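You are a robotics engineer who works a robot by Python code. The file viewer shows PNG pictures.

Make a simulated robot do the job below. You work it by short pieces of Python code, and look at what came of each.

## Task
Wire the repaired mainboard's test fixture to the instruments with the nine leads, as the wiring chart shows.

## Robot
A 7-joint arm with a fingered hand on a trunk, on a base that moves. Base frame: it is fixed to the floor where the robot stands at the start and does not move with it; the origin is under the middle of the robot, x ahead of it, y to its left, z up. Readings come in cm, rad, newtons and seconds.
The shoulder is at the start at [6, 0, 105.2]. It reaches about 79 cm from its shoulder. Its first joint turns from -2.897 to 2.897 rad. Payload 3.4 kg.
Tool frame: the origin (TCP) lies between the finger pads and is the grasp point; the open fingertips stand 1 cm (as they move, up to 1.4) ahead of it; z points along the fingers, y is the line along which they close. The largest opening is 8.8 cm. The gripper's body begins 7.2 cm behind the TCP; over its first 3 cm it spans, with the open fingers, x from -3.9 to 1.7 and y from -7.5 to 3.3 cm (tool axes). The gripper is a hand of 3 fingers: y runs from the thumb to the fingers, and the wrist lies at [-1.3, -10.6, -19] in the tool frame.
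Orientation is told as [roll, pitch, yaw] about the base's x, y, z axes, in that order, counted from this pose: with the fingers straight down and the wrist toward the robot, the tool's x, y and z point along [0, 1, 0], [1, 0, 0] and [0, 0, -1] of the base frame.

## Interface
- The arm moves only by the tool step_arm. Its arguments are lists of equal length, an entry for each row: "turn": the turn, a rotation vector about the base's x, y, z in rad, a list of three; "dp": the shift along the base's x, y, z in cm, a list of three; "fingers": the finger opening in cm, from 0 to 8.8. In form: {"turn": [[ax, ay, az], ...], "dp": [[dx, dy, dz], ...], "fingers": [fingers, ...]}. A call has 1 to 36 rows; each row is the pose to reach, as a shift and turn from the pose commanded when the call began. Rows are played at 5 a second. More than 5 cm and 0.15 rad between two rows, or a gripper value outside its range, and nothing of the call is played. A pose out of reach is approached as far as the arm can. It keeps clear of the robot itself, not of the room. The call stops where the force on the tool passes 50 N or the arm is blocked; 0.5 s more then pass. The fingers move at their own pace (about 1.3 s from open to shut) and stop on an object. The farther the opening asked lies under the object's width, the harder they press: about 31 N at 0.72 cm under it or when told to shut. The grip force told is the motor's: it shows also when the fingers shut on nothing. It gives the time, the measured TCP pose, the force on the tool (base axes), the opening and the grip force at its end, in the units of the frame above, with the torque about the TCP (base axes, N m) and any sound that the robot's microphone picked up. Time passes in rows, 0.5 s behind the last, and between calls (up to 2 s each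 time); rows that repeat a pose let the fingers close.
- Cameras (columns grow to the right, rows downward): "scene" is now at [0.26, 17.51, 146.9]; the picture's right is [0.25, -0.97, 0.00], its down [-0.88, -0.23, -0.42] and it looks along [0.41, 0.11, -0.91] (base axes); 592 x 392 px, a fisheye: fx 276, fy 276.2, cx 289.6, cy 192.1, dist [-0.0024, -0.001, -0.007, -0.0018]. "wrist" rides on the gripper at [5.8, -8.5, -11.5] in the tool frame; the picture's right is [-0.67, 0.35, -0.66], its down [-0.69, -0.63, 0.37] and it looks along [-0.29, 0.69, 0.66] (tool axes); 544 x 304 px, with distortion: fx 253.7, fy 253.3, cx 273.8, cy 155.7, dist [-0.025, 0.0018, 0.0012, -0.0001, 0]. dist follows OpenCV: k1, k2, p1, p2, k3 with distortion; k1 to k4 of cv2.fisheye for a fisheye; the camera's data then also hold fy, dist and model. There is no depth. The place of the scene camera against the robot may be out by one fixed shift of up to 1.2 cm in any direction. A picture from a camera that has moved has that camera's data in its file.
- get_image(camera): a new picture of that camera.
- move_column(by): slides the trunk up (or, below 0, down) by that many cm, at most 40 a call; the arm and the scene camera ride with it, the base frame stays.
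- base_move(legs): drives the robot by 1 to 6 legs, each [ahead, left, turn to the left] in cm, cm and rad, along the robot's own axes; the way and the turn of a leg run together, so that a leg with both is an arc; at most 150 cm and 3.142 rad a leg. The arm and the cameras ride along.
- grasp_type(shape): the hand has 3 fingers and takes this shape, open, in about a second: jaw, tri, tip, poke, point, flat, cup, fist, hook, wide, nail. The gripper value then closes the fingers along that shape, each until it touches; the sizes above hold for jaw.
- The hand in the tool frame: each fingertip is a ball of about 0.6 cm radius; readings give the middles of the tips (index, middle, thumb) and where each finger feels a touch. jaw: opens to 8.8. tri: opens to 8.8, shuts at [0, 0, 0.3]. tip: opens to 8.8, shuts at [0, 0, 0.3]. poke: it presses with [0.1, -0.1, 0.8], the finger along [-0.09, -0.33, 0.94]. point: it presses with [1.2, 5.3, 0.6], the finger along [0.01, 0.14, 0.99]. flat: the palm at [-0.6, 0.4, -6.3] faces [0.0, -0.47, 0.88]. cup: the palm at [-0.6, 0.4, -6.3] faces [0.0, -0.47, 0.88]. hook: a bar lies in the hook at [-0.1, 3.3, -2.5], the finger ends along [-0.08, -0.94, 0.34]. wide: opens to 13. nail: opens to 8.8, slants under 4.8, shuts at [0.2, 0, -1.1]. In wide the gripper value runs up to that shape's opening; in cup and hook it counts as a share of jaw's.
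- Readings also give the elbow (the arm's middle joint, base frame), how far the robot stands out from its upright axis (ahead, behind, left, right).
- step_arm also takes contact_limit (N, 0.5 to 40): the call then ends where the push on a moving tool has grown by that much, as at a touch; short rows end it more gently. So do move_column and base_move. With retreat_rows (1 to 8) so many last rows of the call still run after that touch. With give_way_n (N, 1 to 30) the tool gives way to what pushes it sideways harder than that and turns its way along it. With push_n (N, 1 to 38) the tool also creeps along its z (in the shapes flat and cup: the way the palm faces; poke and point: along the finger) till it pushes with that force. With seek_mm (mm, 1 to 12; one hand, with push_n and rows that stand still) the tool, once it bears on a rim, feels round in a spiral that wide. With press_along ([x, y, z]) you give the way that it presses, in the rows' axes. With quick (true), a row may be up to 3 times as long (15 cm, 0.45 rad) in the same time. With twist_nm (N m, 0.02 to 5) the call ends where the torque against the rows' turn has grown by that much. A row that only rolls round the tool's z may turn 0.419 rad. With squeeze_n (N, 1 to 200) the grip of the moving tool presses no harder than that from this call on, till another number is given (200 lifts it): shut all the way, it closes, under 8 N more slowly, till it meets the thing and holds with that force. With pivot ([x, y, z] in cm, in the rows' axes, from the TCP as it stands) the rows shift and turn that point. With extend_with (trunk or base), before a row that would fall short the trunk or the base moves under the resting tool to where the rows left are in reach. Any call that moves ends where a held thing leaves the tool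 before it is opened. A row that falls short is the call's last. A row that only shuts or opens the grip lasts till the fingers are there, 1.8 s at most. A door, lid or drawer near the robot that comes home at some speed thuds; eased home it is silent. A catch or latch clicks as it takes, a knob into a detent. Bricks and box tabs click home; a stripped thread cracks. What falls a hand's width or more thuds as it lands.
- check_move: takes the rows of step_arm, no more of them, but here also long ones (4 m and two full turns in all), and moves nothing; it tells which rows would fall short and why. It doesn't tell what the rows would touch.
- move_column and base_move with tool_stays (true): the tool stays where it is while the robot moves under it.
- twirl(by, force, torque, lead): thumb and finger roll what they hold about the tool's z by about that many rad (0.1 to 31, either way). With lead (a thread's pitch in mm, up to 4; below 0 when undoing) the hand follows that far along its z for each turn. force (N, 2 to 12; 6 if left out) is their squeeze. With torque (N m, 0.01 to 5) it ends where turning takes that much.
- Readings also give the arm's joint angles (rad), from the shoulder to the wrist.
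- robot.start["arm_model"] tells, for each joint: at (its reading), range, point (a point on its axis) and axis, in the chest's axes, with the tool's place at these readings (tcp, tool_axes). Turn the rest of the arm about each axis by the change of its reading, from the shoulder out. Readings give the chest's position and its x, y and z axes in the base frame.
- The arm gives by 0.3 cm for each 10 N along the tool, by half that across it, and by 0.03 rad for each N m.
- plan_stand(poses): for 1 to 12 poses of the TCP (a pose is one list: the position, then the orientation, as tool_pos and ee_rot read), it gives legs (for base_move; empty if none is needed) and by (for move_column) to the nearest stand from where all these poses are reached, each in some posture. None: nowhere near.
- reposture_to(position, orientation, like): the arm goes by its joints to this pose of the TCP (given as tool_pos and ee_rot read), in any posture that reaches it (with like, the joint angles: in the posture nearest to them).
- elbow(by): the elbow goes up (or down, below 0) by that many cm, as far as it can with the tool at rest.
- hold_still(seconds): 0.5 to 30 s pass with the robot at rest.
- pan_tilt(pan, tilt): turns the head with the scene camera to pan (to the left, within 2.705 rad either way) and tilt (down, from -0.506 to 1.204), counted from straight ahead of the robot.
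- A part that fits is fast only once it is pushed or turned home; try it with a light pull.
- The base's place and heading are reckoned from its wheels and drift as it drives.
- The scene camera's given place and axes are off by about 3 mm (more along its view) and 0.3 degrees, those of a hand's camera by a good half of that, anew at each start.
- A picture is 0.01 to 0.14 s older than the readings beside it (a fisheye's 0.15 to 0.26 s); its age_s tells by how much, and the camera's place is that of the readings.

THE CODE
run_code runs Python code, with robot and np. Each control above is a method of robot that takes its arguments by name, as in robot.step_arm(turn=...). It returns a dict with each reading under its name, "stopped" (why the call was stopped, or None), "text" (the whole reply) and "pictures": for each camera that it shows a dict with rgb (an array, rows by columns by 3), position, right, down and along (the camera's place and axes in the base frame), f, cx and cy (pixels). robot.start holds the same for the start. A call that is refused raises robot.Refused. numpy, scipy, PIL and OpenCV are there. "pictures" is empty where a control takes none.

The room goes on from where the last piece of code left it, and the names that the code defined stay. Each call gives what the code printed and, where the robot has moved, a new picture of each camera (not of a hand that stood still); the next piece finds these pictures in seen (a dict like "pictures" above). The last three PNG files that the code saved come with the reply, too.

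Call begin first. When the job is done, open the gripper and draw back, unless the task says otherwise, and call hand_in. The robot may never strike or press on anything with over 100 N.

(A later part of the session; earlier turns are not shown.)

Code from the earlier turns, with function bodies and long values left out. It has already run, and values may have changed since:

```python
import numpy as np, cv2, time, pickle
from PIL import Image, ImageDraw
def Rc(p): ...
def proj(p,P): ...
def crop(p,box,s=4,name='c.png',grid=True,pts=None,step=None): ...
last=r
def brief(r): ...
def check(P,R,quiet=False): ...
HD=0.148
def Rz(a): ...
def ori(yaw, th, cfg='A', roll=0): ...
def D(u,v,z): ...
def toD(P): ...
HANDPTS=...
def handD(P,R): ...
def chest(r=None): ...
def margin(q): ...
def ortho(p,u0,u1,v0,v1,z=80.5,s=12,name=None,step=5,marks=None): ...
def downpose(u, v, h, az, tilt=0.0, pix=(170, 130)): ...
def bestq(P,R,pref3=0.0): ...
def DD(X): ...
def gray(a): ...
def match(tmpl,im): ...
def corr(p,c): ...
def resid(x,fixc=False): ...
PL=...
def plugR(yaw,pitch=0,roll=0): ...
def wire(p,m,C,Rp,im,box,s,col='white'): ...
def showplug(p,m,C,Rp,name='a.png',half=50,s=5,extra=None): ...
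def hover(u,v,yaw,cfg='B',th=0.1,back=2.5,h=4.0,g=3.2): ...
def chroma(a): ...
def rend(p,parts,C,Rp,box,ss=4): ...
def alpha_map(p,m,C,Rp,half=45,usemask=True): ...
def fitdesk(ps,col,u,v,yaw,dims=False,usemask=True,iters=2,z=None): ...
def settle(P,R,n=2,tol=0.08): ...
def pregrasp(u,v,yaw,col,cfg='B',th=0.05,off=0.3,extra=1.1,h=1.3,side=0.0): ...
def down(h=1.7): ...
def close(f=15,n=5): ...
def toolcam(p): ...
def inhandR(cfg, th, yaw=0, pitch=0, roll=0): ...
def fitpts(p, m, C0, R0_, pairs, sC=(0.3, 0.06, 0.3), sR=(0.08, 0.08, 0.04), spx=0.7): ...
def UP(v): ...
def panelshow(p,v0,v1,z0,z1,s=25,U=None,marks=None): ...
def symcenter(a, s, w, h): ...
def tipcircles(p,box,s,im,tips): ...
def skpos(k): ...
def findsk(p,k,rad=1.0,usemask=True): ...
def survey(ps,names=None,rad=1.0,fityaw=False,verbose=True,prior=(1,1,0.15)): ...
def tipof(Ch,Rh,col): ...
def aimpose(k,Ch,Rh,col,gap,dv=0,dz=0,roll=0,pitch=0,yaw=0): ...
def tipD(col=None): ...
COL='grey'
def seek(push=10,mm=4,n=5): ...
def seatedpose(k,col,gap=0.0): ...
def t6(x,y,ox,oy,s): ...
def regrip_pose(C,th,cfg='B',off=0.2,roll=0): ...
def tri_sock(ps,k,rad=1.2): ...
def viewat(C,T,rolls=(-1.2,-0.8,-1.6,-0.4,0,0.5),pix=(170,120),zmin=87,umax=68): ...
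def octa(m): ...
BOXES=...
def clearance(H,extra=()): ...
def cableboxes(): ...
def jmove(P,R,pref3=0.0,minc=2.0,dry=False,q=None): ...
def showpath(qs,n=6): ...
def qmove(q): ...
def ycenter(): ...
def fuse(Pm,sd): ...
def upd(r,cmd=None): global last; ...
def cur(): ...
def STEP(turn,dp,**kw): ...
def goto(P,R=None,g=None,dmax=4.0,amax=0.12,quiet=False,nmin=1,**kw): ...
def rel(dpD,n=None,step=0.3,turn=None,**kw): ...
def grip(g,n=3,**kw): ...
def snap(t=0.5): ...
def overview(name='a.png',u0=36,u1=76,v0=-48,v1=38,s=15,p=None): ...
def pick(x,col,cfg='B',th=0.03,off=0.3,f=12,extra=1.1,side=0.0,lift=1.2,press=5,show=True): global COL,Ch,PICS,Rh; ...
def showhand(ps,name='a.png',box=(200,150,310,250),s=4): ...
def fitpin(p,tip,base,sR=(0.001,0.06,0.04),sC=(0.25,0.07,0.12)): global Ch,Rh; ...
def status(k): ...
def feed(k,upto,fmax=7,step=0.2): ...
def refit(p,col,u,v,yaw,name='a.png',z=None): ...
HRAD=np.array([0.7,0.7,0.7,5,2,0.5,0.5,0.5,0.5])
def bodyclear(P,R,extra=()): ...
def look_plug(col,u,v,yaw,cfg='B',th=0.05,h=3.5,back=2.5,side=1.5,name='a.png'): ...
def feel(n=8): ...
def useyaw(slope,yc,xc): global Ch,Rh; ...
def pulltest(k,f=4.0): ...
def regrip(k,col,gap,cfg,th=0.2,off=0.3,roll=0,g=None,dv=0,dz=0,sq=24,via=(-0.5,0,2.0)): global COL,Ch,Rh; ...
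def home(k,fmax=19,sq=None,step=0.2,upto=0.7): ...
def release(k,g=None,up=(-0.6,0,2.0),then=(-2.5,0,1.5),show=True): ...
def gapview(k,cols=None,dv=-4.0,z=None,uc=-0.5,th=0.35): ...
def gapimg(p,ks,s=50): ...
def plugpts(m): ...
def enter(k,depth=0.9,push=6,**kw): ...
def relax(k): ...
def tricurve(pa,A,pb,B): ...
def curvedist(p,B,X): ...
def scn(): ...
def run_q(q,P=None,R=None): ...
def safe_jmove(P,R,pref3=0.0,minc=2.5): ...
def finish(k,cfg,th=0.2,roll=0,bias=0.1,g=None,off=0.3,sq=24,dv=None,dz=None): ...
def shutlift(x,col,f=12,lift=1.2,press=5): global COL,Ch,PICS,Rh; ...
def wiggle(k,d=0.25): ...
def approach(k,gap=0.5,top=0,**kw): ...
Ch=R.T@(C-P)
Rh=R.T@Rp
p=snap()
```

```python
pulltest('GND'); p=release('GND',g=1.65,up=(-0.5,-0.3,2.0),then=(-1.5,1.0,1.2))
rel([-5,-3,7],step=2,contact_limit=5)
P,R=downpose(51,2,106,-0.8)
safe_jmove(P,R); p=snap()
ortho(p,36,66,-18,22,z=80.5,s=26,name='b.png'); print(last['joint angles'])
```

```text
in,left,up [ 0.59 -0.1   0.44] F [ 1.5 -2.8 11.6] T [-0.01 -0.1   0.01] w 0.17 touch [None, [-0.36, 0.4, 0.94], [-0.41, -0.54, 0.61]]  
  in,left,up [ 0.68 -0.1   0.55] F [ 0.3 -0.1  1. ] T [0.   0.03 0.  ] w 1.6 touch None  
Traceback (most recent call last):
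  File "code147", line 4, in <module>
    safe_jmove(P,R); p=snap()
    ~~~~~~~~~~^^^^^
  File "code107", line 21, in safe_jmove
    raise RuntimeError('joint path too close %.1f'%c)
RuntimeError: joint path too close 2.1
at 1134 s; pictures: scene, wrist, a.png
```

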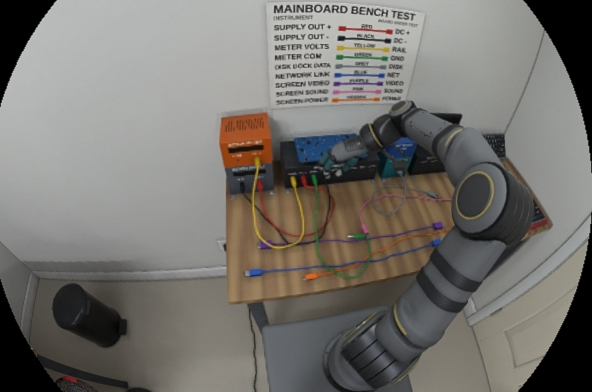

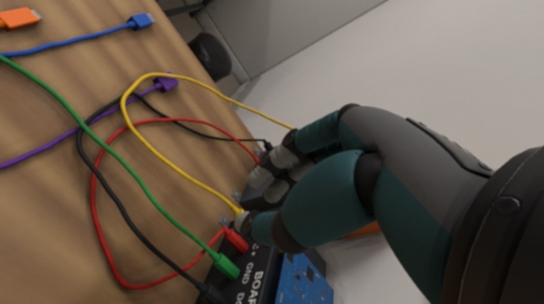

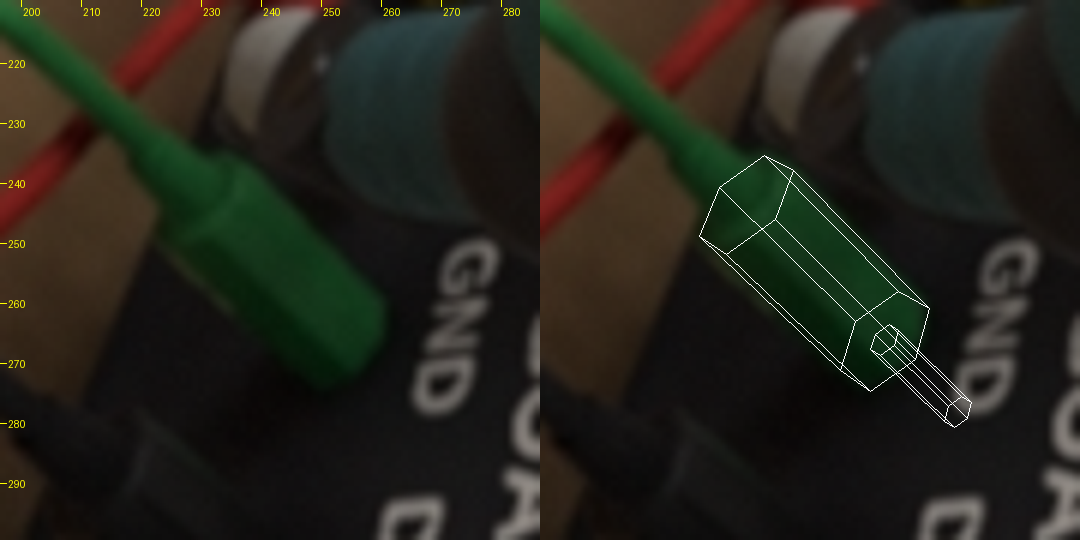

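```python
rel([-5,0,4],step=2,contact_limit=5)
P,R=downpose(51,2,106,-0.8)
safe_jmove(P,R); p=snap()
ortho(p,36,66,-18,22,z=80.5,s=26,name='b.png'); print(last['joint angles'])
```

```text
Traceback (most recent call last):
  File "code148", line 3, in <module>
    safe_jmove(P,R); p=snap()
    ~~~~~~~~~~^^^^^
  File "code107", line 21, in safe_jmove
    raise RuntimeError('joint path too close %.1f'%c)
RuntimeError: joint path too close 2.1
at 1137 s; pictures: scene, wrist
```

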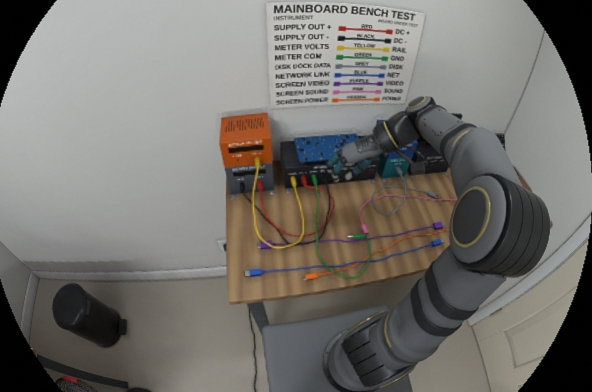

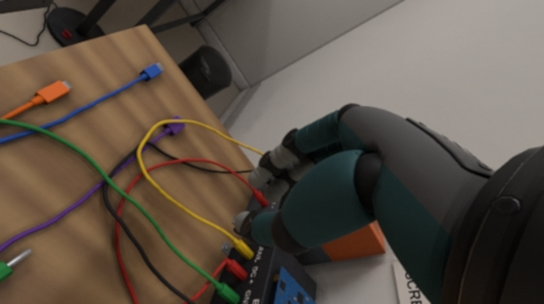

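```python
P,R=downpose(49,-2,108.5,-0.8)
safe_jmove(P,R); p=snap()
ortho(p,36,66,-18,22,z=80.5,s=26,name='b.png'); print(last['joint angles'])
```

```text
at [47.5  0.5 93.3] [0.607, -0.354, -0.009, 2.396, 0.358, 0.981, 0.775]
[0.607, -0.354, -0.007, 2.396, 0.356, 0.981, 0.775]
at 1142 s; pictures: scene, wrist, b.png
```

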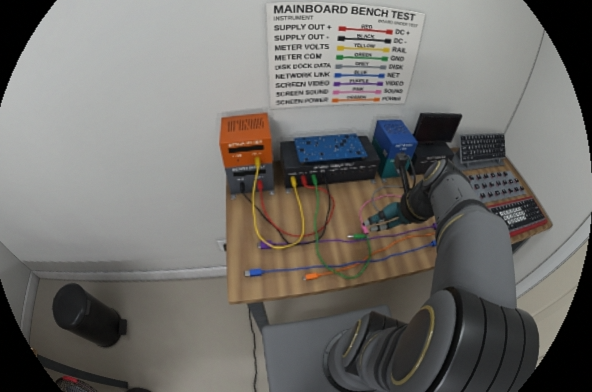

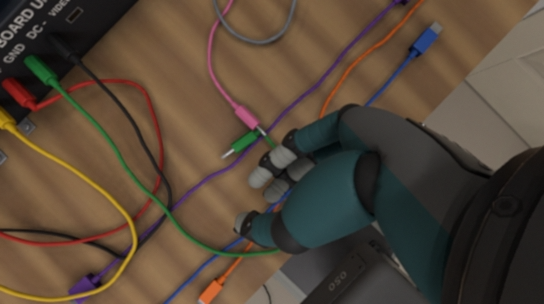

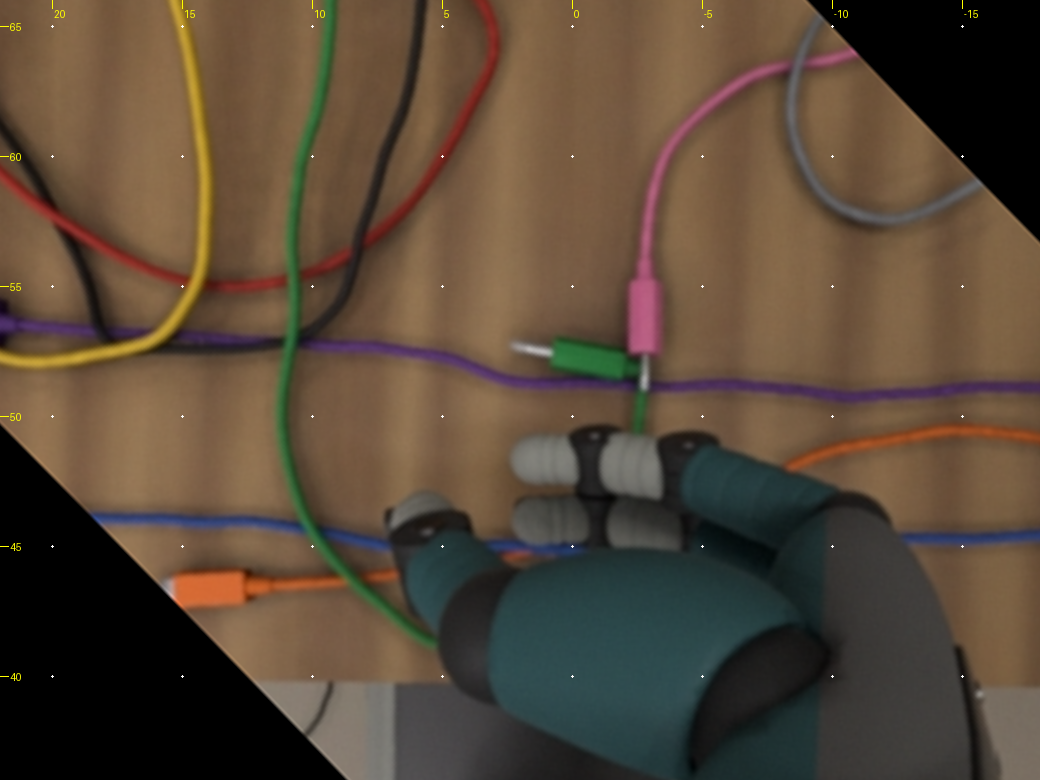

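```python
def sweepin(x,col,cfg,side0,s0=5.0,g=2.1,off=0.3,th=0.03,zs=81.07):
    a=np.array([np.cos(x[2]),np.sin(x[2])]); b=np.array([-a[1],a[0]]); c=np.array(x[:2]); R=ori(x[2],th,cfg)
    c=c+b*(-0.1 if cfg=='B' else 0.1)
    L=c+a*s0+b*side0
    goto(D(*L,86),R,g=0.2,dmax=3,quiet=True,contact_limit=5)
    goto(D(*L,81.8),R,dmax=1,quiet=True,contact_limit=3)
    r=rel([0,0,-1.0],step=0.12,contact_limit=2); print('landed',cur()[0][2],r.get('touch')); p0=snap()
    goto(D(*L,zs),R,quiet=True)
    goto(D(*(c+a*s0),zs),R,dmax=0.3,quiet=True,contact_limit=4); grip(g,4); p1=snap()
    goto(D(*(c+a*np.sign(s0)*2.2),zs),R,dmax=0.3,quiet=True,contact_limit=4); p2=snap()
    Image.fromarray(np.hstack([np.array(crop(q,(190,130,330,280),3,None)) for q in (p0,p1,p2)])).save('b.png')
    return c,a,R
R=ori(1.39,0.03,'B'); print(check(D(52,2,88),R,True)['text'][:50]); goto(D(52,2,88),R,contact_limit=5)
x,p=look_plug('green',52.2,-0.7,1.39,'B')
```

```text
would fall short: row 6 (row 6: joint 4 at its end
at [51.83  1.64 88.41] q [0.241, -0.333, -0.051, 2.56, 0.213, 0.319, -0.18] F [ 0.8 -0.8  0.1] w 1.6
clear 9.0
t 1146.4 pos [65.27, 12.62, 87.87] rot [0.076, 0.042, -0.109] F [0.0, 0.0, 0.0] T [0.03, 0.0, -0.01] w 1.6 gf 0.1 stop None
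    joint angles: [0.208, -0.311, -0.117, 2.562, 0.237, 0.298, -0.255]
    out of reach, approached as far as the arm can: row 1 (row 1: joint 4 at its end (1 is at the shoulder); short by 1.1 cm and 0.017 rad)
    joints allow a turn about the tool's z of: [3.665, -3.84]
Traceback (most recent call last):
  File "code150", line 14, in <module>
    x,p=look_plug('green',52.2,-0.7,1.39,'B')
        ~~~~~~~~~^^^^^^^^^^^^^^^^^^^^^^^^^^^^
  File "code68", line 10, in look_plug
    goto(P,R,dmax=3,quiet=True,contact_limit=5); p=snap()
    ~~~~^^^^^^^^^^^^^^^^^^^^^^^^^^^^^^^^^^^^^^^
  File "code56", line 33, in goto
    if r['stopped'] or np.linalg.norm(np.array(r['tool_pos'])-P)>0.7: brief(r); raise RuntimeError('goto: '+str(r['stopped']))
                                                                                ^^^^^^^^^^^^^^^^^^^^^^^^^^^^^^^^^^^^^^^^^^^^^^
RuntimeError: goto: None
at 1146 s; pictures: scene, wrist
```

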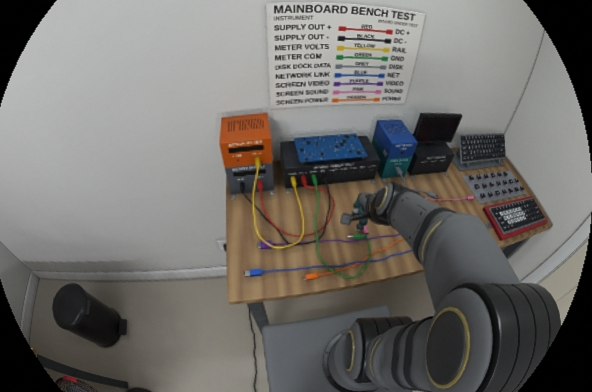

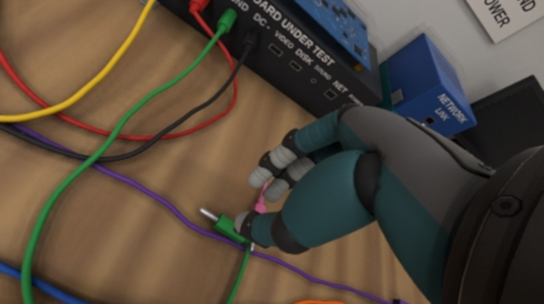

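```python
r=upd(robot.move_column(by=14)); print(toD(chest()[0]),toD(cur()[0]),r['stopped'])
for tgt in [(53.2,4.2,81),(52.2,-1,81),(50.7,-3,85),(54.4,4,86)]:
    q=bestq(D(*tgt),ori(1.39,0.03,'B')); print(tgt,None if q is None else (np.round(q,2),round(margin(q),2)))
print(check(D(51,-2.8,85),ori(1.39,0.05,'B'),True)['text'][:200])
```

```text
[ 15.216   7.731 111.61 ] [ 51.763   0.927 101.35 ] None
(53.2, 4.2, 81) (array([ 0.18,  0.61,  0.02,  2.52, -0.01, -0.64,  0.03]), np.float64(0.04))
(52.2, -1, 81) (array([ 0.59,  0.63,  0.17,  2.51, -0.19, -0.6 , -0.1 ]), np.float64(0.06))
(50.7, -3, 85) None
(54.4, 4, 86) None
would fall short: row 1, 2, 3 (row 1: joint 4 at its end (1 is at the shoulder); short by 4.7 cm and 0.035 rad; another posture of the arm reaches the last pose; with extend_with the robot looks for a
at 1149 s; pictures: scene, wrist
```

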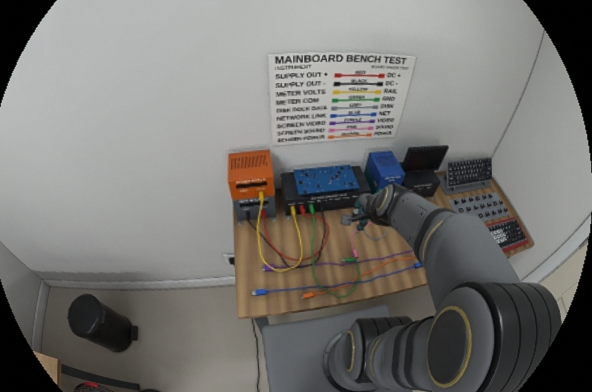

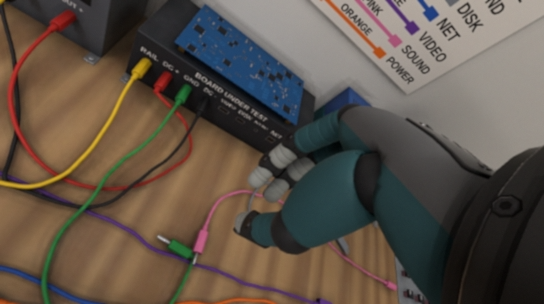

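```python
def trial(poses,du=0,dv=0,zc=None):
    dz=0 if zc is None else zc-chest()[0][2]
    sh=Rz(HD)@np.array([du,dv,dz]); out=[]
    for P,R in poses:
        q=bestq(P-sh,R); out.append(None if q is None else (round(float(margin(q)),2),round(float(q[5]),2)))
    return out
ps=[(D(*t),ori(1.39,0.03,'B')) for t in [(53.2,4.2,81),(52.2,-1,81),(50.7,-3,85),(54.4,4,88)]]
ps.append(regrip_pose(seatedpose('COM','green')[0],0.03,'B',0.3,0.5))
for du in (0,-4,-8):
    for zc in (80,86,92,98): print(du,zc,trial(ps,du,0,zc))
```

```text
0 80 [(0.24, 0.67), (0.25, 0.69), (0.36, 0.86), (0.49, 0.88), None]
0 86 [(0.09, 0.45), (0.1, 0.48), (0.18, 0.67), (0.3, 0.69), None]
0 92 [None, None, (0.05, 0.46), (0.15, 0.47), (0.28, 1.73)]
0 98 [None, None, None, (0.04, 0.23), (0.5, 1.5)]
-4 80 [(0.36, 0.63), (0.37, 0.65), (0.46, 0.8), (0.61, 0.85), None]
-4 86 [(0.22, 0.42), (0.23, 0.44), (0.3, 0.61), (0.43, 0.65), None]
-4 92 [(0.13, 0.19), (0.14, 0.23), (0.17, 0.4), (0.29, 0.45), None]
-4 98 [(0.08, -0.05), (0.1, 0.13), (0.09, 0.22), (0.19, 0.23), None]
-8 80 [(0.5, 0.61), (0.51, 0.62), (0.59, 0.77), (0.75, 0.84), None]
-8 86 [(0.37, 0.41), (0.38, 0.42), (0.43, 0.57), (0.57, 0.64), None]
-8 92 [(0.28, 0.2), (0.29, 0.22), (0.31, 0.38), (0.44, 0.44), None]
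-8 98 [(0.24, -0.01), (0.25, 0.09), (0.24, 0.2), (0.35, 0.24), None]
at 1149 s; pictures: none, as the robot has not moved
```

```python
r=upd(robot.move_column(by=-8)); print(toD(chest()[0]),toD(cur()[0]),r['stopped'])
r=upd(robot.move_column(by=-20,tool_stays=True)); print(toD(chest()[0]),toD(cur()[0]),r['stopped'],r['joint angles'])
R=ori(1.39,0.03,'B'); c=check(D(51,-2.8,85),R,True)['text']; print(c[:150])
if 'every row' in c: x,p=look_plug('green',52.2,-0.7,1.39,'B')
```

```text
[ 15.289   7.811 103.81 ] [51.863  0.993 93.31 ] None
[15.035  7.667 83.83 ] [51.839  0.924 93.497] None [0.314, -0.492, -0.01, 2.037, 0.117, 1.0, -0.077]
every row is in reach
fingertips at the last pose, as now bent (base frame): [[66.5, 9.5, 84.6], [66.4, 8.0, 84.5], [63.6, 8.9, 84.6]]
clear 9.0
fit [52.172 -0.785  1.369] 0.025 [0.251, -0.529, -0.223, 2.358, 0.176, 0.698, -0.386]
at 1159 s; pictures: scene, wrist, a.png
```

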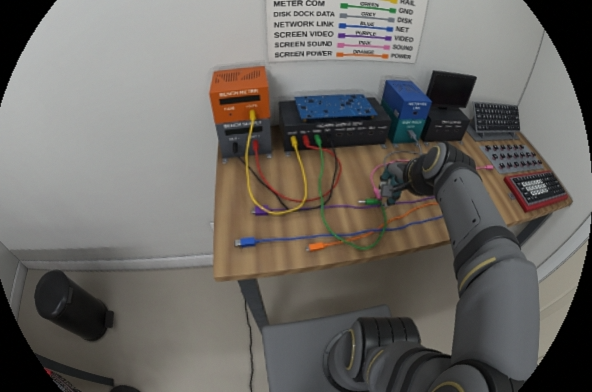

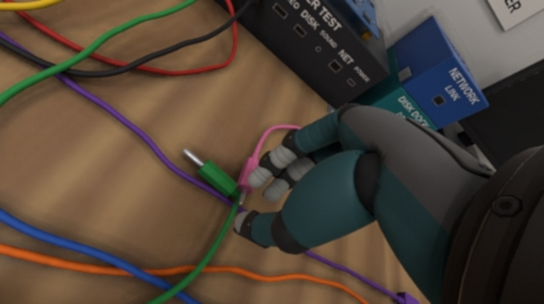

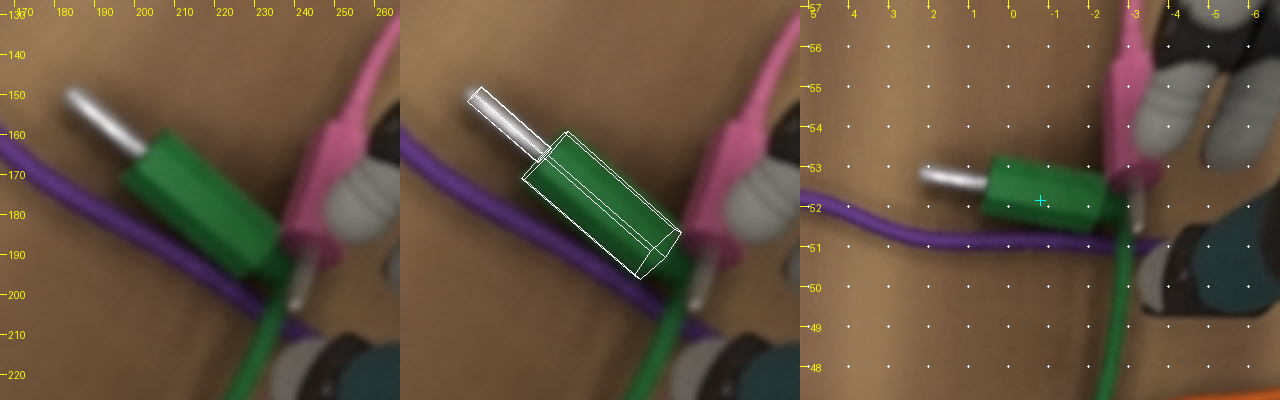

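```python
x=[52.2,-0.78,1.39]
c,a,R=sweepin(x,'green','B',-1.2,s0=4.6)
goto(D(*(c-a*0.15),81.05),R,dmax=0.3,quiet=True,contact_limit=4); brief(last); p2=snap()
x2=refit(p2,'green',*x); print(toD(cur()[0]))
```

```text
landed 80.85341991856006 [None, [-1.2, 0.5, 1.02], None]
t 1176.2 pos [66.16, 10.93, 81.11] rot [0.026, 0.001, -0.034] F [0.4, 1.3, 0.9] T [-0.01, 0.07, -0.02] w 2.12 gf 0.0 stop None
    joint angles: [0.229, -0.436, -0.136, 2.403, 0.152, 0.546, -0.29]
    joints allow a turn about the tool's z of: [3.491, -2.618]
fit [53.772 -0.369  3.136] 0.0 [0.229, -0.436, -0.134, 2.402, 0.15, 0.548, -0.288]
[52.313 -0.875 81.11 ]
at 1177 s; pictures: scene, wrist, b.png, a.png
```

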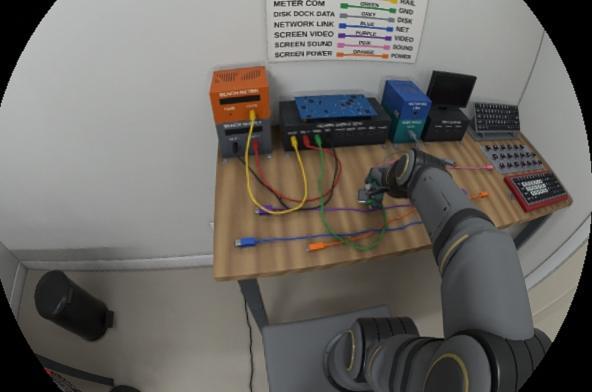

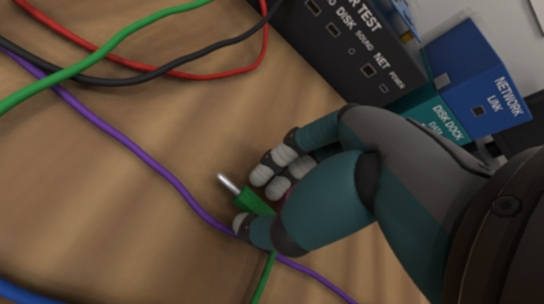

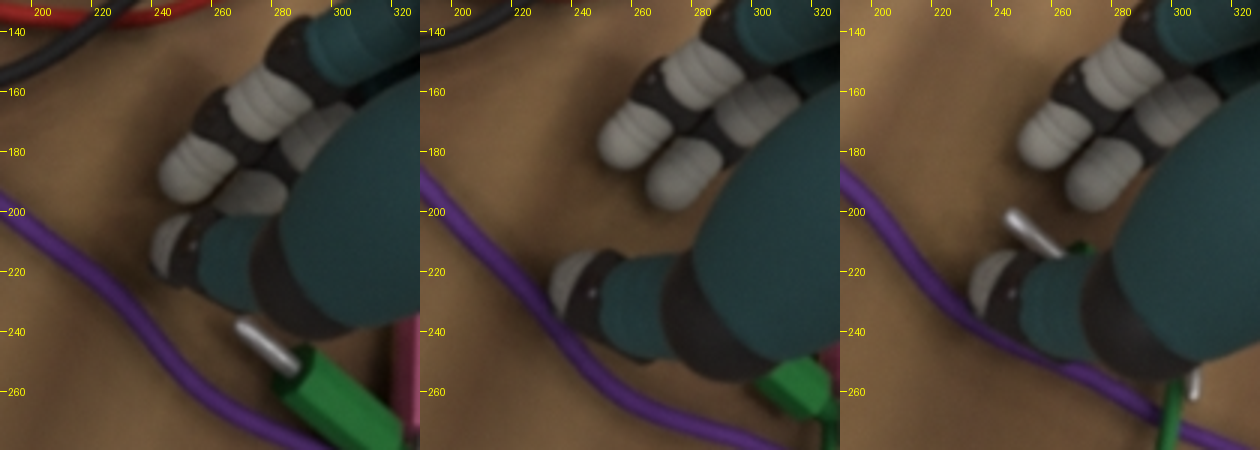

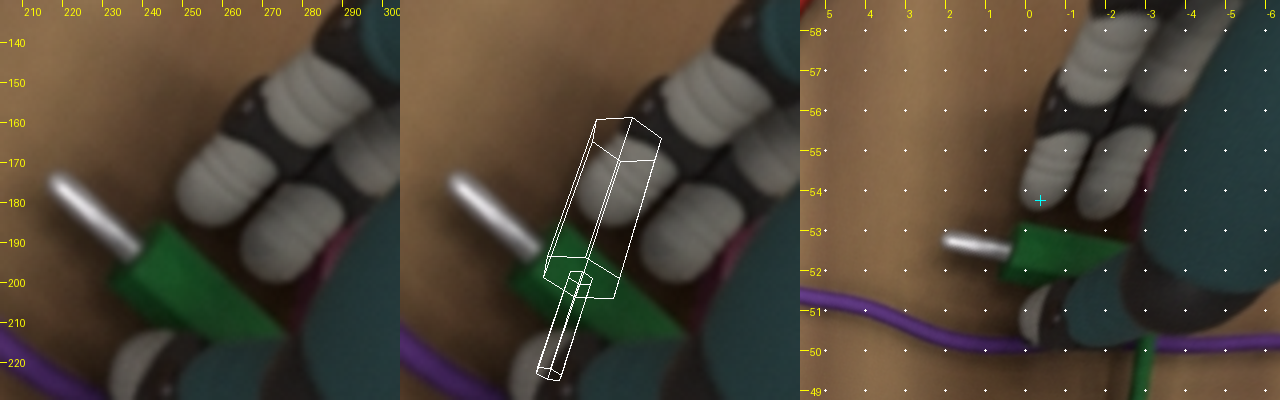

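```python
pc=shutlift([52.2,-0.85,1.39],'green',lift=0.6)
r=rel([0.4,2.2,0.3],step=0.4,contact_limit=3); r=rel([0,1,2],step=0.5,contact_limit=3); pc=snap(); brief(last); showhand([PICS[1],pc],s=4)
```

```text
pressed z 81.02 [0.88, 1.79, 4.03] None
shut w 0.53 12.1 [-0.45, 0.44, 3.38] [[0.77, 0.6, 0.28], [-0.76, 0.5, 0.42], [0.06, -1.0, 0.45]] [[0.76, 0.81, 0.28], [-0.8, 0.82, 0.35], [0.04, -1.26, 0.3]]
by desk fit [ 0.07  -0.052  0.504]
lifted w 0.53 11.7 [[0.81, 0.58, 0.34], [-0.82, 0.49, 0.27], [0.03, -0.87, 0.28]] [[0.76, 0.81, 0.28], [-0.8, 0.82, 0.35], [0.04, -1.26, 0.3]] None
t 1186.2 pos [66.06, 14.04, 83.66] rot [0.026, 0.001, -0.034] F [0.0, 0.6, 0.2] T [0.0, 0.04, 0.04] w 0.53 gf 12.1 stop None
    mean force: [0.03, -0.18, -0.17]
    touch: [[0.79, 0.58, 0.25], [-0.79, 0.46, 0.3], [-0.02, -0.77, 0.31]]
    joint angles: [0.253, -0.49, 0.0, 2.358, 0.11, 0.634, -0.134]
at 1186 s; pictures: scene, wrist, a.png
```

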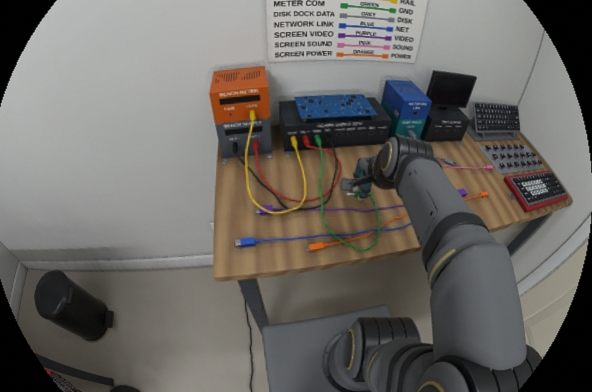

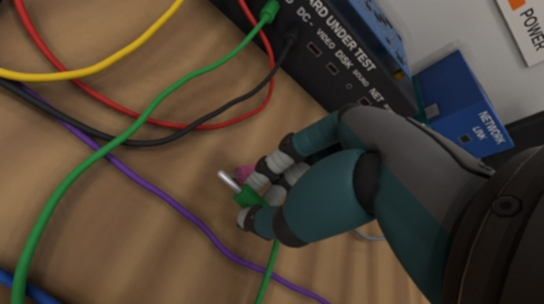

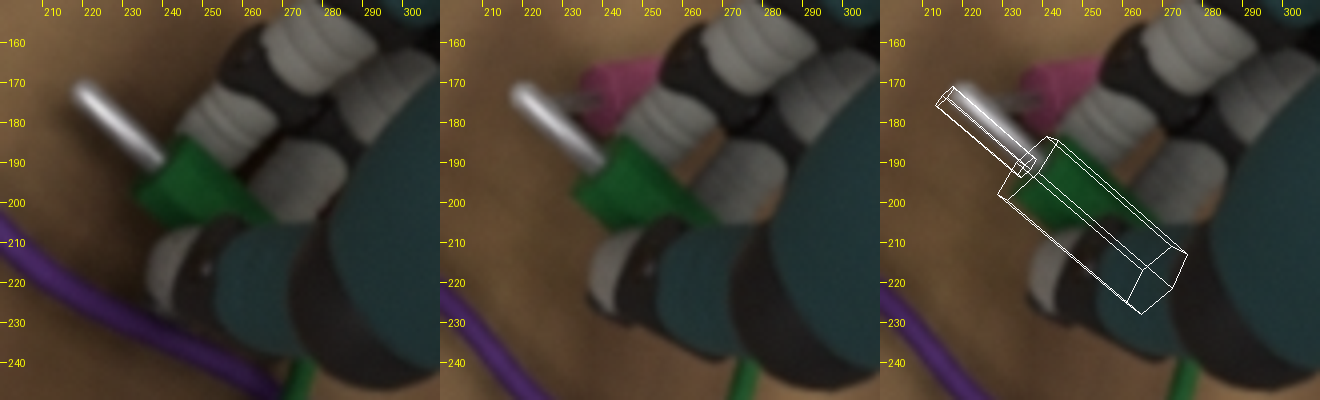

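```python
fitpin(pc,(218.0,171.2),(240.3,190.0))
goto(D(53,3,91),dmax=1.5,quiet=True,contact_limit=4)
r=upd(robot.move_column(by=14.5)); print(toD(chest()[0]),toD(cur()[0]),r['stopped'],r['joint angles'])
for roll in (0.3,0.45,0.6,0.75,0.9):
    P,R=aimpose('COM',Ch,Rh,COL,-0.9,roll=roll); q=bestq(P,R)
    print(roll,round(bodyclear(P,R),1),None if q is None else np.round(q,2),None if q is None else round(margin(q),2))
Pm=D(55,18,104); Rm=ori(0.6,0.03,'B',0.3); c=check(Pm,Rm,True)['text']; print(c[:100])
if 'every row' in c: goto(Pm,Rm,dmax=2,amax=0.1); overview('a.png',36,76,-25,36,s=14)
```

```text
shift [-0.033  0.054 -0.175] turn deg [ 0.    -0.333 -0.744] res [ 0.8  0.4 -1.2 -0.1]
Ch [ 0.037 -0.131  0.329] tip [ 2.996 -0.096  0.389]
[15.198  7.814 98.15 ] [ 53.127   3.029 105.51 ] None [0.269, -0.501, 0.04, 2.124, 0.091, 0.876, -0.077]
0.3 0.1 [-0.55  0.85 -0.16  0.78 -0.2   1.65  2.01] 0.36
0.45 0.1 [-0.49  0.75 -0.13  0.93 -0.1   1.52  1.98] 0.49
0.6 0.1 [-0.43  0.68 -0.1   1.05  0.02  1.41  1.92] 0.6
0.75 0.1 [-0.36  0.62 -0.08  1.15  0.15  1.32  1.84] 0.69
0.9 0.1 [-0.28  0.59 -0.06  1.24  0.29  1.24  1.73] 0.77
every row is in reach
fingertips at the last pose, as now bent (base frame): [[67.1, 30.0, 103.5], [
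at [ 55.16  18.04 104.12] q [0.508, -0.133, 0.843, 1.731, -0.234, 1.379, 1.351] F [ 0.7 -0.9  0.2] w 0.52
at 1194 s; pictures: scene, wrist, a.png
```

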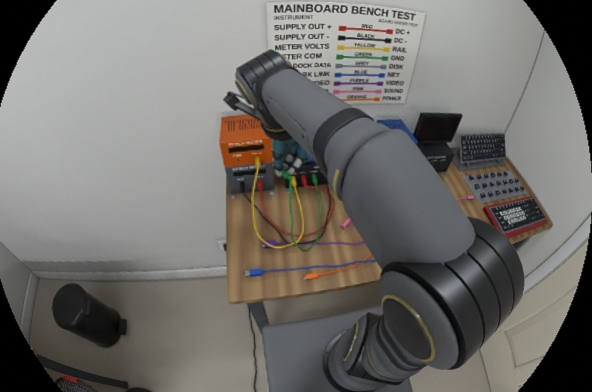

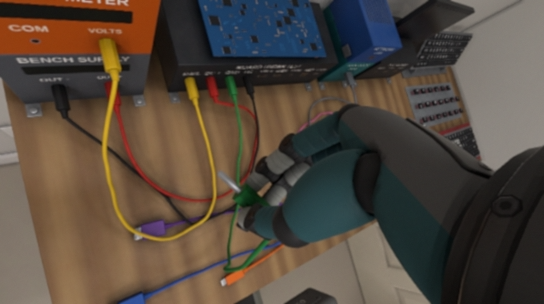

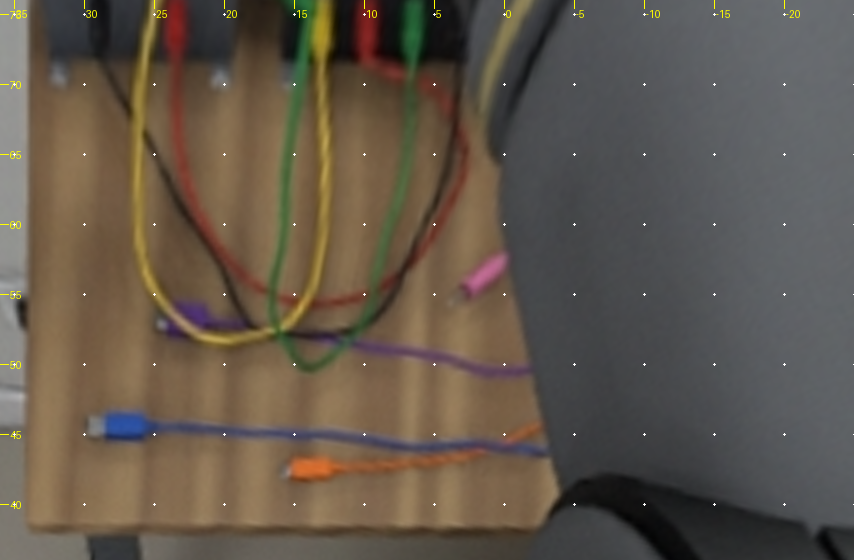

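```python
def who(P,R,extra=()):
    H=handD(P,R); out=[]
    for j,(lo,hi) in enumerate(list(BOXES)+list(extra)):
        d=np.linalg.norm(np.maximum(np.maximum(np.array(lo)-H,H-np.array(hi)),0),axis=1)-HRAD
        for i in range(3,len(H)): out.append((round(float(d[i]),1),j,HANDPTS[i].tolist(),np.round(H[i],1).tolist(),float(HRAD[i])))
    return sorted(out)[:3]
for k in ('COM','VOLTS'):
    P,R=aimpose(k,Ch,Rh,COL,-0.9,roll=0.6); print(k,skpos(k),who(P,R))
print(Rh, np.c_[HANDPTS,HRAD])
```

```text
COM [71.985 28.09  93.21 ] [(0.1, 1, [1.7, 3.3, -7.2], [71.4, 21.0, 97.5], 0.5), (3.6, 1, [1.7, -7.5, -7.2], [71.4, 29.9, 103.6], 0.5), (4.6, 6, [5.8, -8.5, -11.5], [75.4, 28.2, 107.8], 2.0)]
VOLTS [71.95 23.09 93.21] [(2.6, 1, [1.7, 3.3, -7.2], [71.4, 16.0, 97.5], 0.5), (3.6, 1, [1.7, -7.5, -7.2], [71.3, 24.9, 103.6], 0.5), (4.7, 6, [5.8, -8.5, -11.5], [75.3, 23.2, 107.8], 2.0)]
[[ 1.     0.012  0.02 ]
 [ 0.012 -1.    -0.003]
 [ 0.02   0.003 -1.   ]] [[  0.5   4.9   0.2   0.7]
 [ -0.9   5.    0.3   0.7]
 [  0.   -5.    0.1   0.7]
 [ -1.3 -10.6 -19.    5. ]
 [  5.8  -8.5 -11.5   2. ]
 [ -3.9   3.3  -7.2   0.5]
 [  1.7   3.3  -7.2   0.5]
 [ -3.9  -7.5  -7.2   0.5]
 [  1.7  -7.5  -7.2   0.5]]
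at 1194 s; pictures: none, as the robot has not moved
```

```python
best=max((-0.04,0.04),key=lambda pt:bodyclear(*aimpose('COM',Ch,Rh,COL,-0.9,roll=0.3,pitch=pt))); print(best,bodyclear(*aimpose('COM',Ch,Rh,COL,-0.9,roll=0.3,pitch=best)))
P,R=aimpose('COM',Ch,Rh,COL,5,roll=0.3,pitch=best,dz=3); c=check(P,R,True)['text']; print(c[:200])
P2,R2=aimpose('COM',Ch,Rh,COL,-1,roll=0.3,pitch=best); print(check(P2,R2,True)['text'][:200])
if 'every row' in c:
    goto(P,R,dmax=2,amax=0.1); P,R=aimpose('COM',Ch,Rh,COL,5,roll=0.3,pitch=best); goto(P,R,dmax=1,contact_limit=4); p=snap()
    crop(p,(110,70,300,240),5,'a.png',pts=[proj(p,DD(skpos('COM')))[0],proj(toolcam(p),tipof(Ch,Rh,COL))[0]])
```

```text
0.04 0.30952343994488274
every row is in reach
fingertips at the last pose, as now bent (base frame): [[74.2, 40.4, 95.7], [72.6, 40.2, 95.7], [73.1, 42.2, 96.4]]
every row is in reach
fingertips at the last pose, as now bent (base frame): [[80.1, 41.3, 92.7], [78.5, 41.1, 92.7], [79.0, 43.1, 93.4]]
at [63.85 27.82 96.43] q [-0.049, 0.634, 0.805, 1.211, -0.719, 1.679, 2.374] F [ 0.5 -0.4  0.8] w 0.52
at [64.   27.94 93.44] q [-0.023, 0.66, 0.82, 1.292, -0.747, 1.593, 2.424] F [ 0.1 -0.2  0.2] w 0.52
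at 1199 s; pictures: scene, wrist, a.png
```

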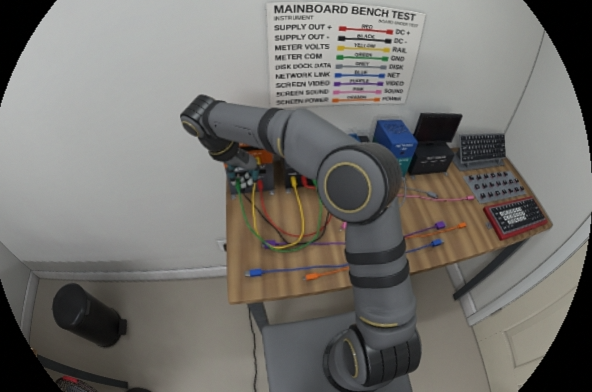

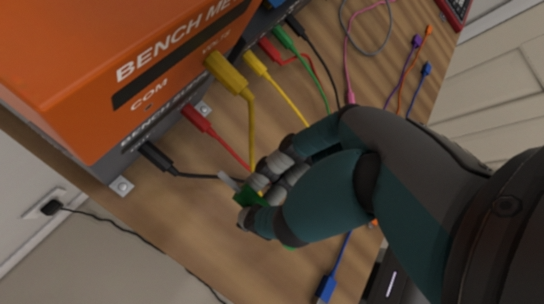

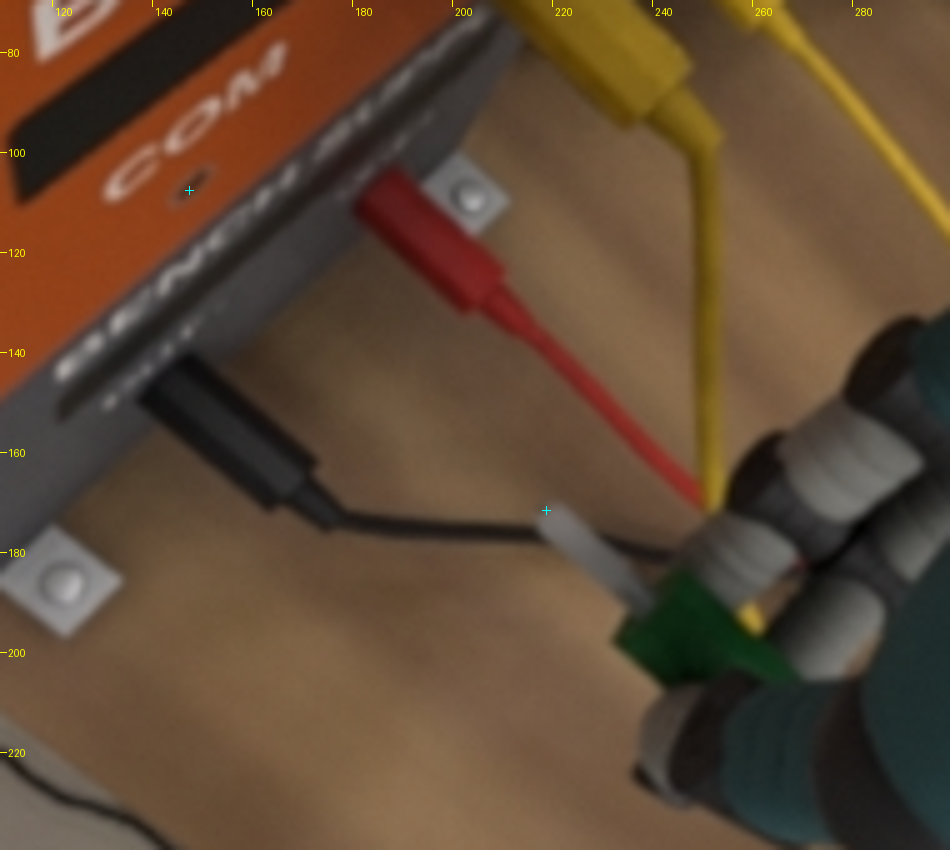

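```python
t=enter('COM',roll=0.3,pitch=0.04,dv=-0.1)
```

```text
in,left,up [-0.41 -0.16  0.13] F [-0.2  0.1 -0.3] T [-0.04 -0.01 -0.03] w 0.32 touch [[0.74, 0.49, 0.37], [-0.74, 0.45, 0.51], [0.02, -0.84, 0.18]]  
  in,left,up [-0.24 -0.16  0.14] F [-0.6 -0.  -1. ] T [ 0.02 -0.02 -0.03] w 0.32 touch [[0.81, 0.51, 0.34], [-0.69, 0.51, 0.38], [0.02, -0.77, 0.29]]  
  in,left,up [-0.07 -0.15  0.16] F [ 0.5 -0.1  0.5] T [-0.01  0.03  0.  ] w 0.33 touch [[0.66, 0.57, 0.42], [-0.66, 0.47, 0.42], [0.02, -0.72, 0.31]]  
  in,left,up [ 0.1  -0.13  0.12] F [ 0.8  0.2 -0.4] T [0.   0.01 0.01] w 0.33 touch [[0.77, 0.59, 0.4], [-0.64, 0.54, 0.41], [-0.01, -0.66, 0.28]]  
  in,left,up [ 0.29 -0.11  0.12] F [-0.3  0.8 -0.2] T [0.04 0.01 0.03] w 0.33 touch [[0.65, 0.58, 0.38], [-0.74, 0.51, 0.36], [0.0, -0.66, 0.29]]  
  in,left,up [ 0.53 -0.12  0.1 ] F [0.1 1.1 0.4] T [0.01 0.01 0.05] w 0.37 touch [[0.67, 0.56, 0.26], [-0.82, 0.56, 0.37], [-0.02, -0.76, 0.28]]  
  in,left,up [ 0.71 -0.16  0.09] F [-1.4  1.2  0.4] T [-0.01  0.02  0.04] w 0.37 touch [[0.7, 0.47, 0.23], [-0.98, 0.45, 0.37], [-0.13, -0.78, 0.23]]  
  in,left,up [ 0.79 -0.25  0.09] F [-4.3  1.2 -0.3] T [ 0.02 -0.01  0.02] w 0.38 touch [[0.72, 0.58, 0.28], [-0.89, 0.43, 0.44], [-0.15, -0.89, 0.32]]  
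  in,left,up [ 1.01 -0.21  0.07] F [-3.   0.8  0.7] T [ 0.03 -0.02  0.01] w 0.38 touch [[0.76, 0.46, 0.27], [-0.89, 0.51, 0.38], [-0.16, -0.82, 0.27]]
at 1213 s; pictures: scene, wrist
```

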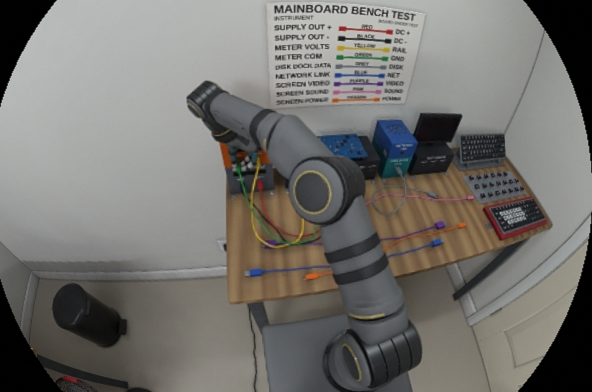

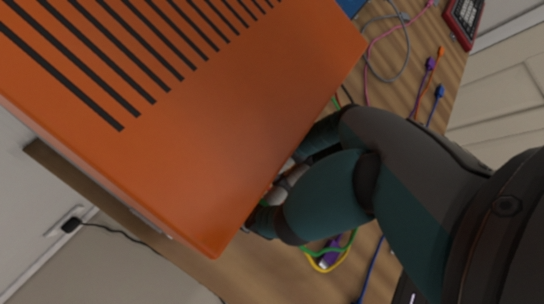

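```python
P,R=regrip_pose(seatedpose('COM','green')[0],0.3,'B',0.3,0.25); print(bodyclear(P,R),check(P,R,True)['text'][:30])
ok=finish('COM','B',th=0.3,roll=0.25,dv=-0.12,off=0.2); print(last['gripper_force'])
```

```text
1.8125345857781547 every row is in reach
fingerti
  in,left,up [ 0.95 -0.2   0.05] F [-1.4  0.8  0.8] T [-0.02 -0.01  0.07] w 0.47 touch [[0.67, 0.52, 0.3], [-0.82, 0.47, 0.35], [0.02, -0.83, 0.39]]  
  in,left,up [ 0.96 -0.2   0.06] F [-0.5  0.6  0.5] T [-0.03 -0.01 -0.01] w 1.96 touch [None, [-0.7, 4.08, -1.4], None]  
Ch [ 0.149 -0.128  0.373]
  in,left,up [ 0.85 -0.14  0.  ] F [-2.2 -1.4  0.6] T [ 0.02  0.04 -0.03] w 0.44 touch [[0.78, 0.51, 0.51], [-0.58, 0.64, 0.43], [-0.02, -0.71, 0.32]]  
  in,left,up [ 1.09 -0.18  0.06] F [-5.8 -2.2  0.6] T [-0.01  0.02 -0.08] w 0.44 touch [[0.69, 0.47, 0.5], [-0.49, 0.57, 0.41], [0.11, -0.71, 0.29]]  
  in,left,up [ 1.17 -0.12  0.1 ] F [-6.5 -2.6  1.2] T [-0.02  0.04 -0.05] w 0.4 touch [[0.85, 0.38, 0.5], [-0.65, 0.59, 0.37], [0.02, -0.67, 0.24]]  
  in,left,up [ 1.3  -0.28  0.16] F [-5.1 -1.1  4.7] T [ 0.03 -0.02  0.04] w 0.52 touch [[0.23, 0.49, 0.4], [-0.46, 0.61, 0.31], [-0.18, -0.75, 0.41]]  
no snap
23.8
at 1223 s; pictures: scene, wrist
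```

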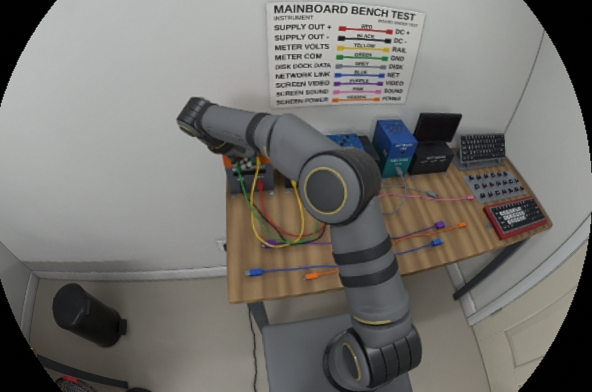

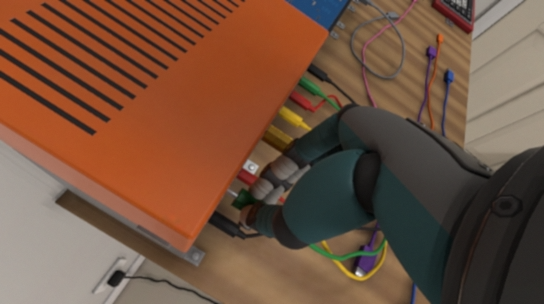

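```python
p=snap(); showplug(p,PL['green'],*seatedpose('COM','green',0.6),half=45,s=6); print(last['fingertips'],toD(cur()[0]))
```

```text
[[0.29, 0.76, 0.25], [-0.64, 0.77, 0.25], [-0.09, -1.01, 0.15]] [70.093 27.722 93.698]
at 1223 s; pictures: scene, wrist, a.png
```

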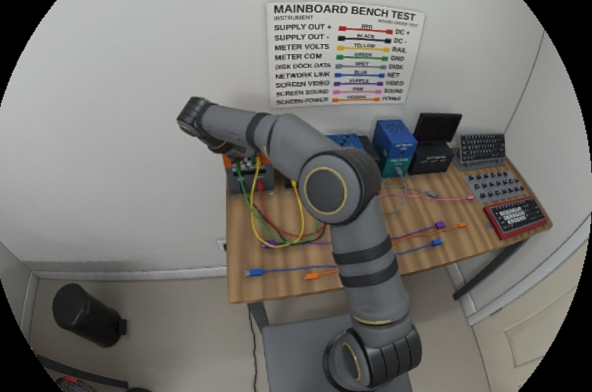

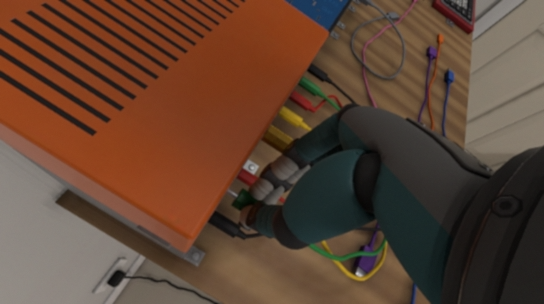

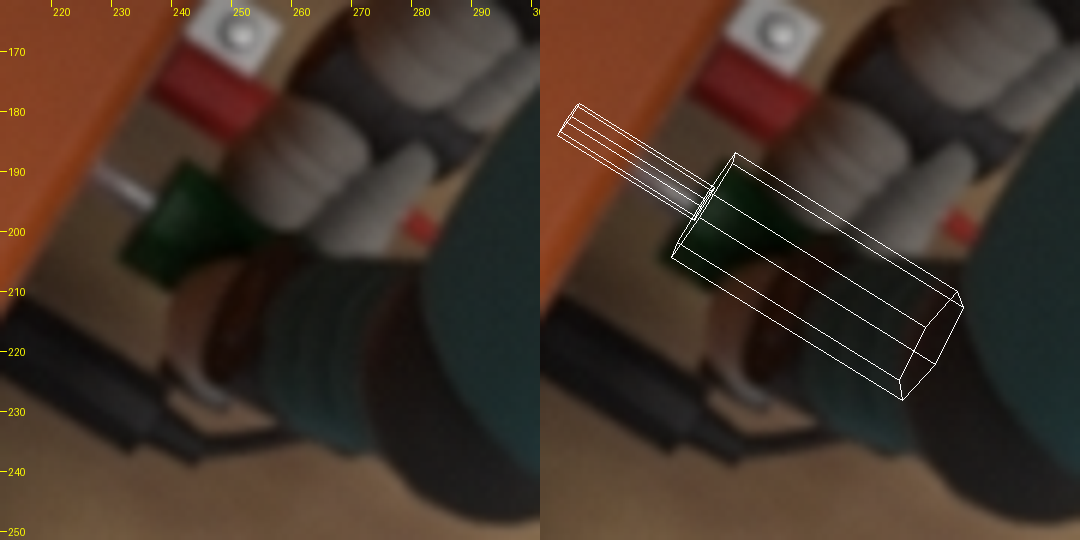

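```python
rel([0,0,0.07],n=2); status('COM'); ok=home('COM',upto=0.9); print(last['gripper_force'])
```

```text
in,left,up [ 1.41 -0.11  0.27] F [-3.   0.2  3.6] T [ 0.04 -0.03  0.07] w 0.59 touch [[0.17, 0.51, 0.39], [-0.77, 0.47, 0.33], [-0.09, -0.68, 0.42]]  
  in,left,up [ 1.5  -0.09  0.26] F [-8.5 -0.5  3.8] T [ 0.04 -0.02 -0.01] w 0.57 touch [[0.45, 0.33, 0.38], [-0.81, 0.57, 0.34], [-0.16, -0.69, 0.46]]  
  in,left,up [ 1.76 -0.11  0.33] F [-6.8 -0.6  4.7] T [ 0.02 -0.    0.03] w 0.74 touch [[0.67, 0.39, 0.6], [-0.81, 0.64, 0.45], [-0.26, -0.57, 0.42]]  
no snap
4.4
at 1226 s; pictures: scene, wrist
```

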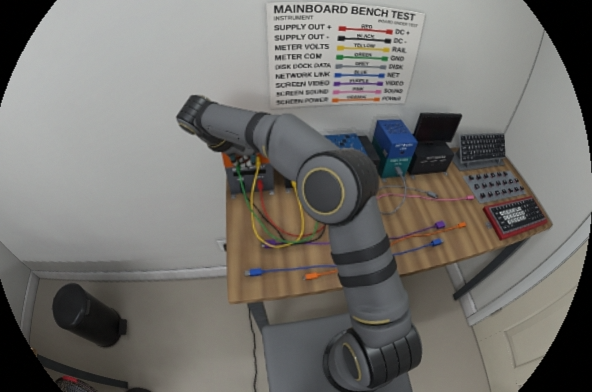

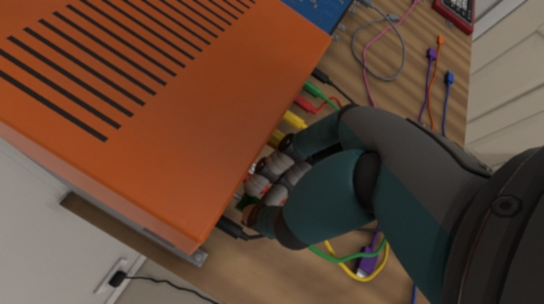

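```python
def home(k,fmax=19,sq=None,step=0.2,upto=0.7,lat=6):
    if sq: grip(0.0,3,squeeze_n=sq); status(k)
    heard=False; F=np.zeros(3)
    for i in range(14):
        corr_=np.clip(F[1:]*0.012,-0.05,0.05)*(np.abs(F[1:])>1.5); corr_[1]=min(corr_[1],0)
        r=rel([step,*corr_],n=2); t,F=status(k)
        if 'snap' in str(r.get('heard','')) or 'click' in str(r.get('heard','')): heard=True; break
        if -F[0]>fmax or t[0]>PL[COL]['TL']+upto or np.hypot(F[1],F[2])>lat or r['gripper_force']<10: break
    print('SNAP' if heard else 'no snap','grip',last['gripper_force']); return heard
relax('COM'); grip(1.8,4); rel([-0.9,0,-0.2],step=0.3,contact_limit=4); p=snap()
showplug(p,PL['green'],*seatedpose('COM','green',0.6),half=45,s=6)
```

```text
in,left,up [ 1.59 -0.18  0.4 ] F [ 0.4 -1.7  6.4] T [ 0.03 -0.07  0.01] w 0.65 touch [[0.6, 0.43, 0.61], [-0.77, 0.52, 0.39], [0.02, -0.55, 0.54]]
at 1232 s; pictures: scene, wrist, a.png
```

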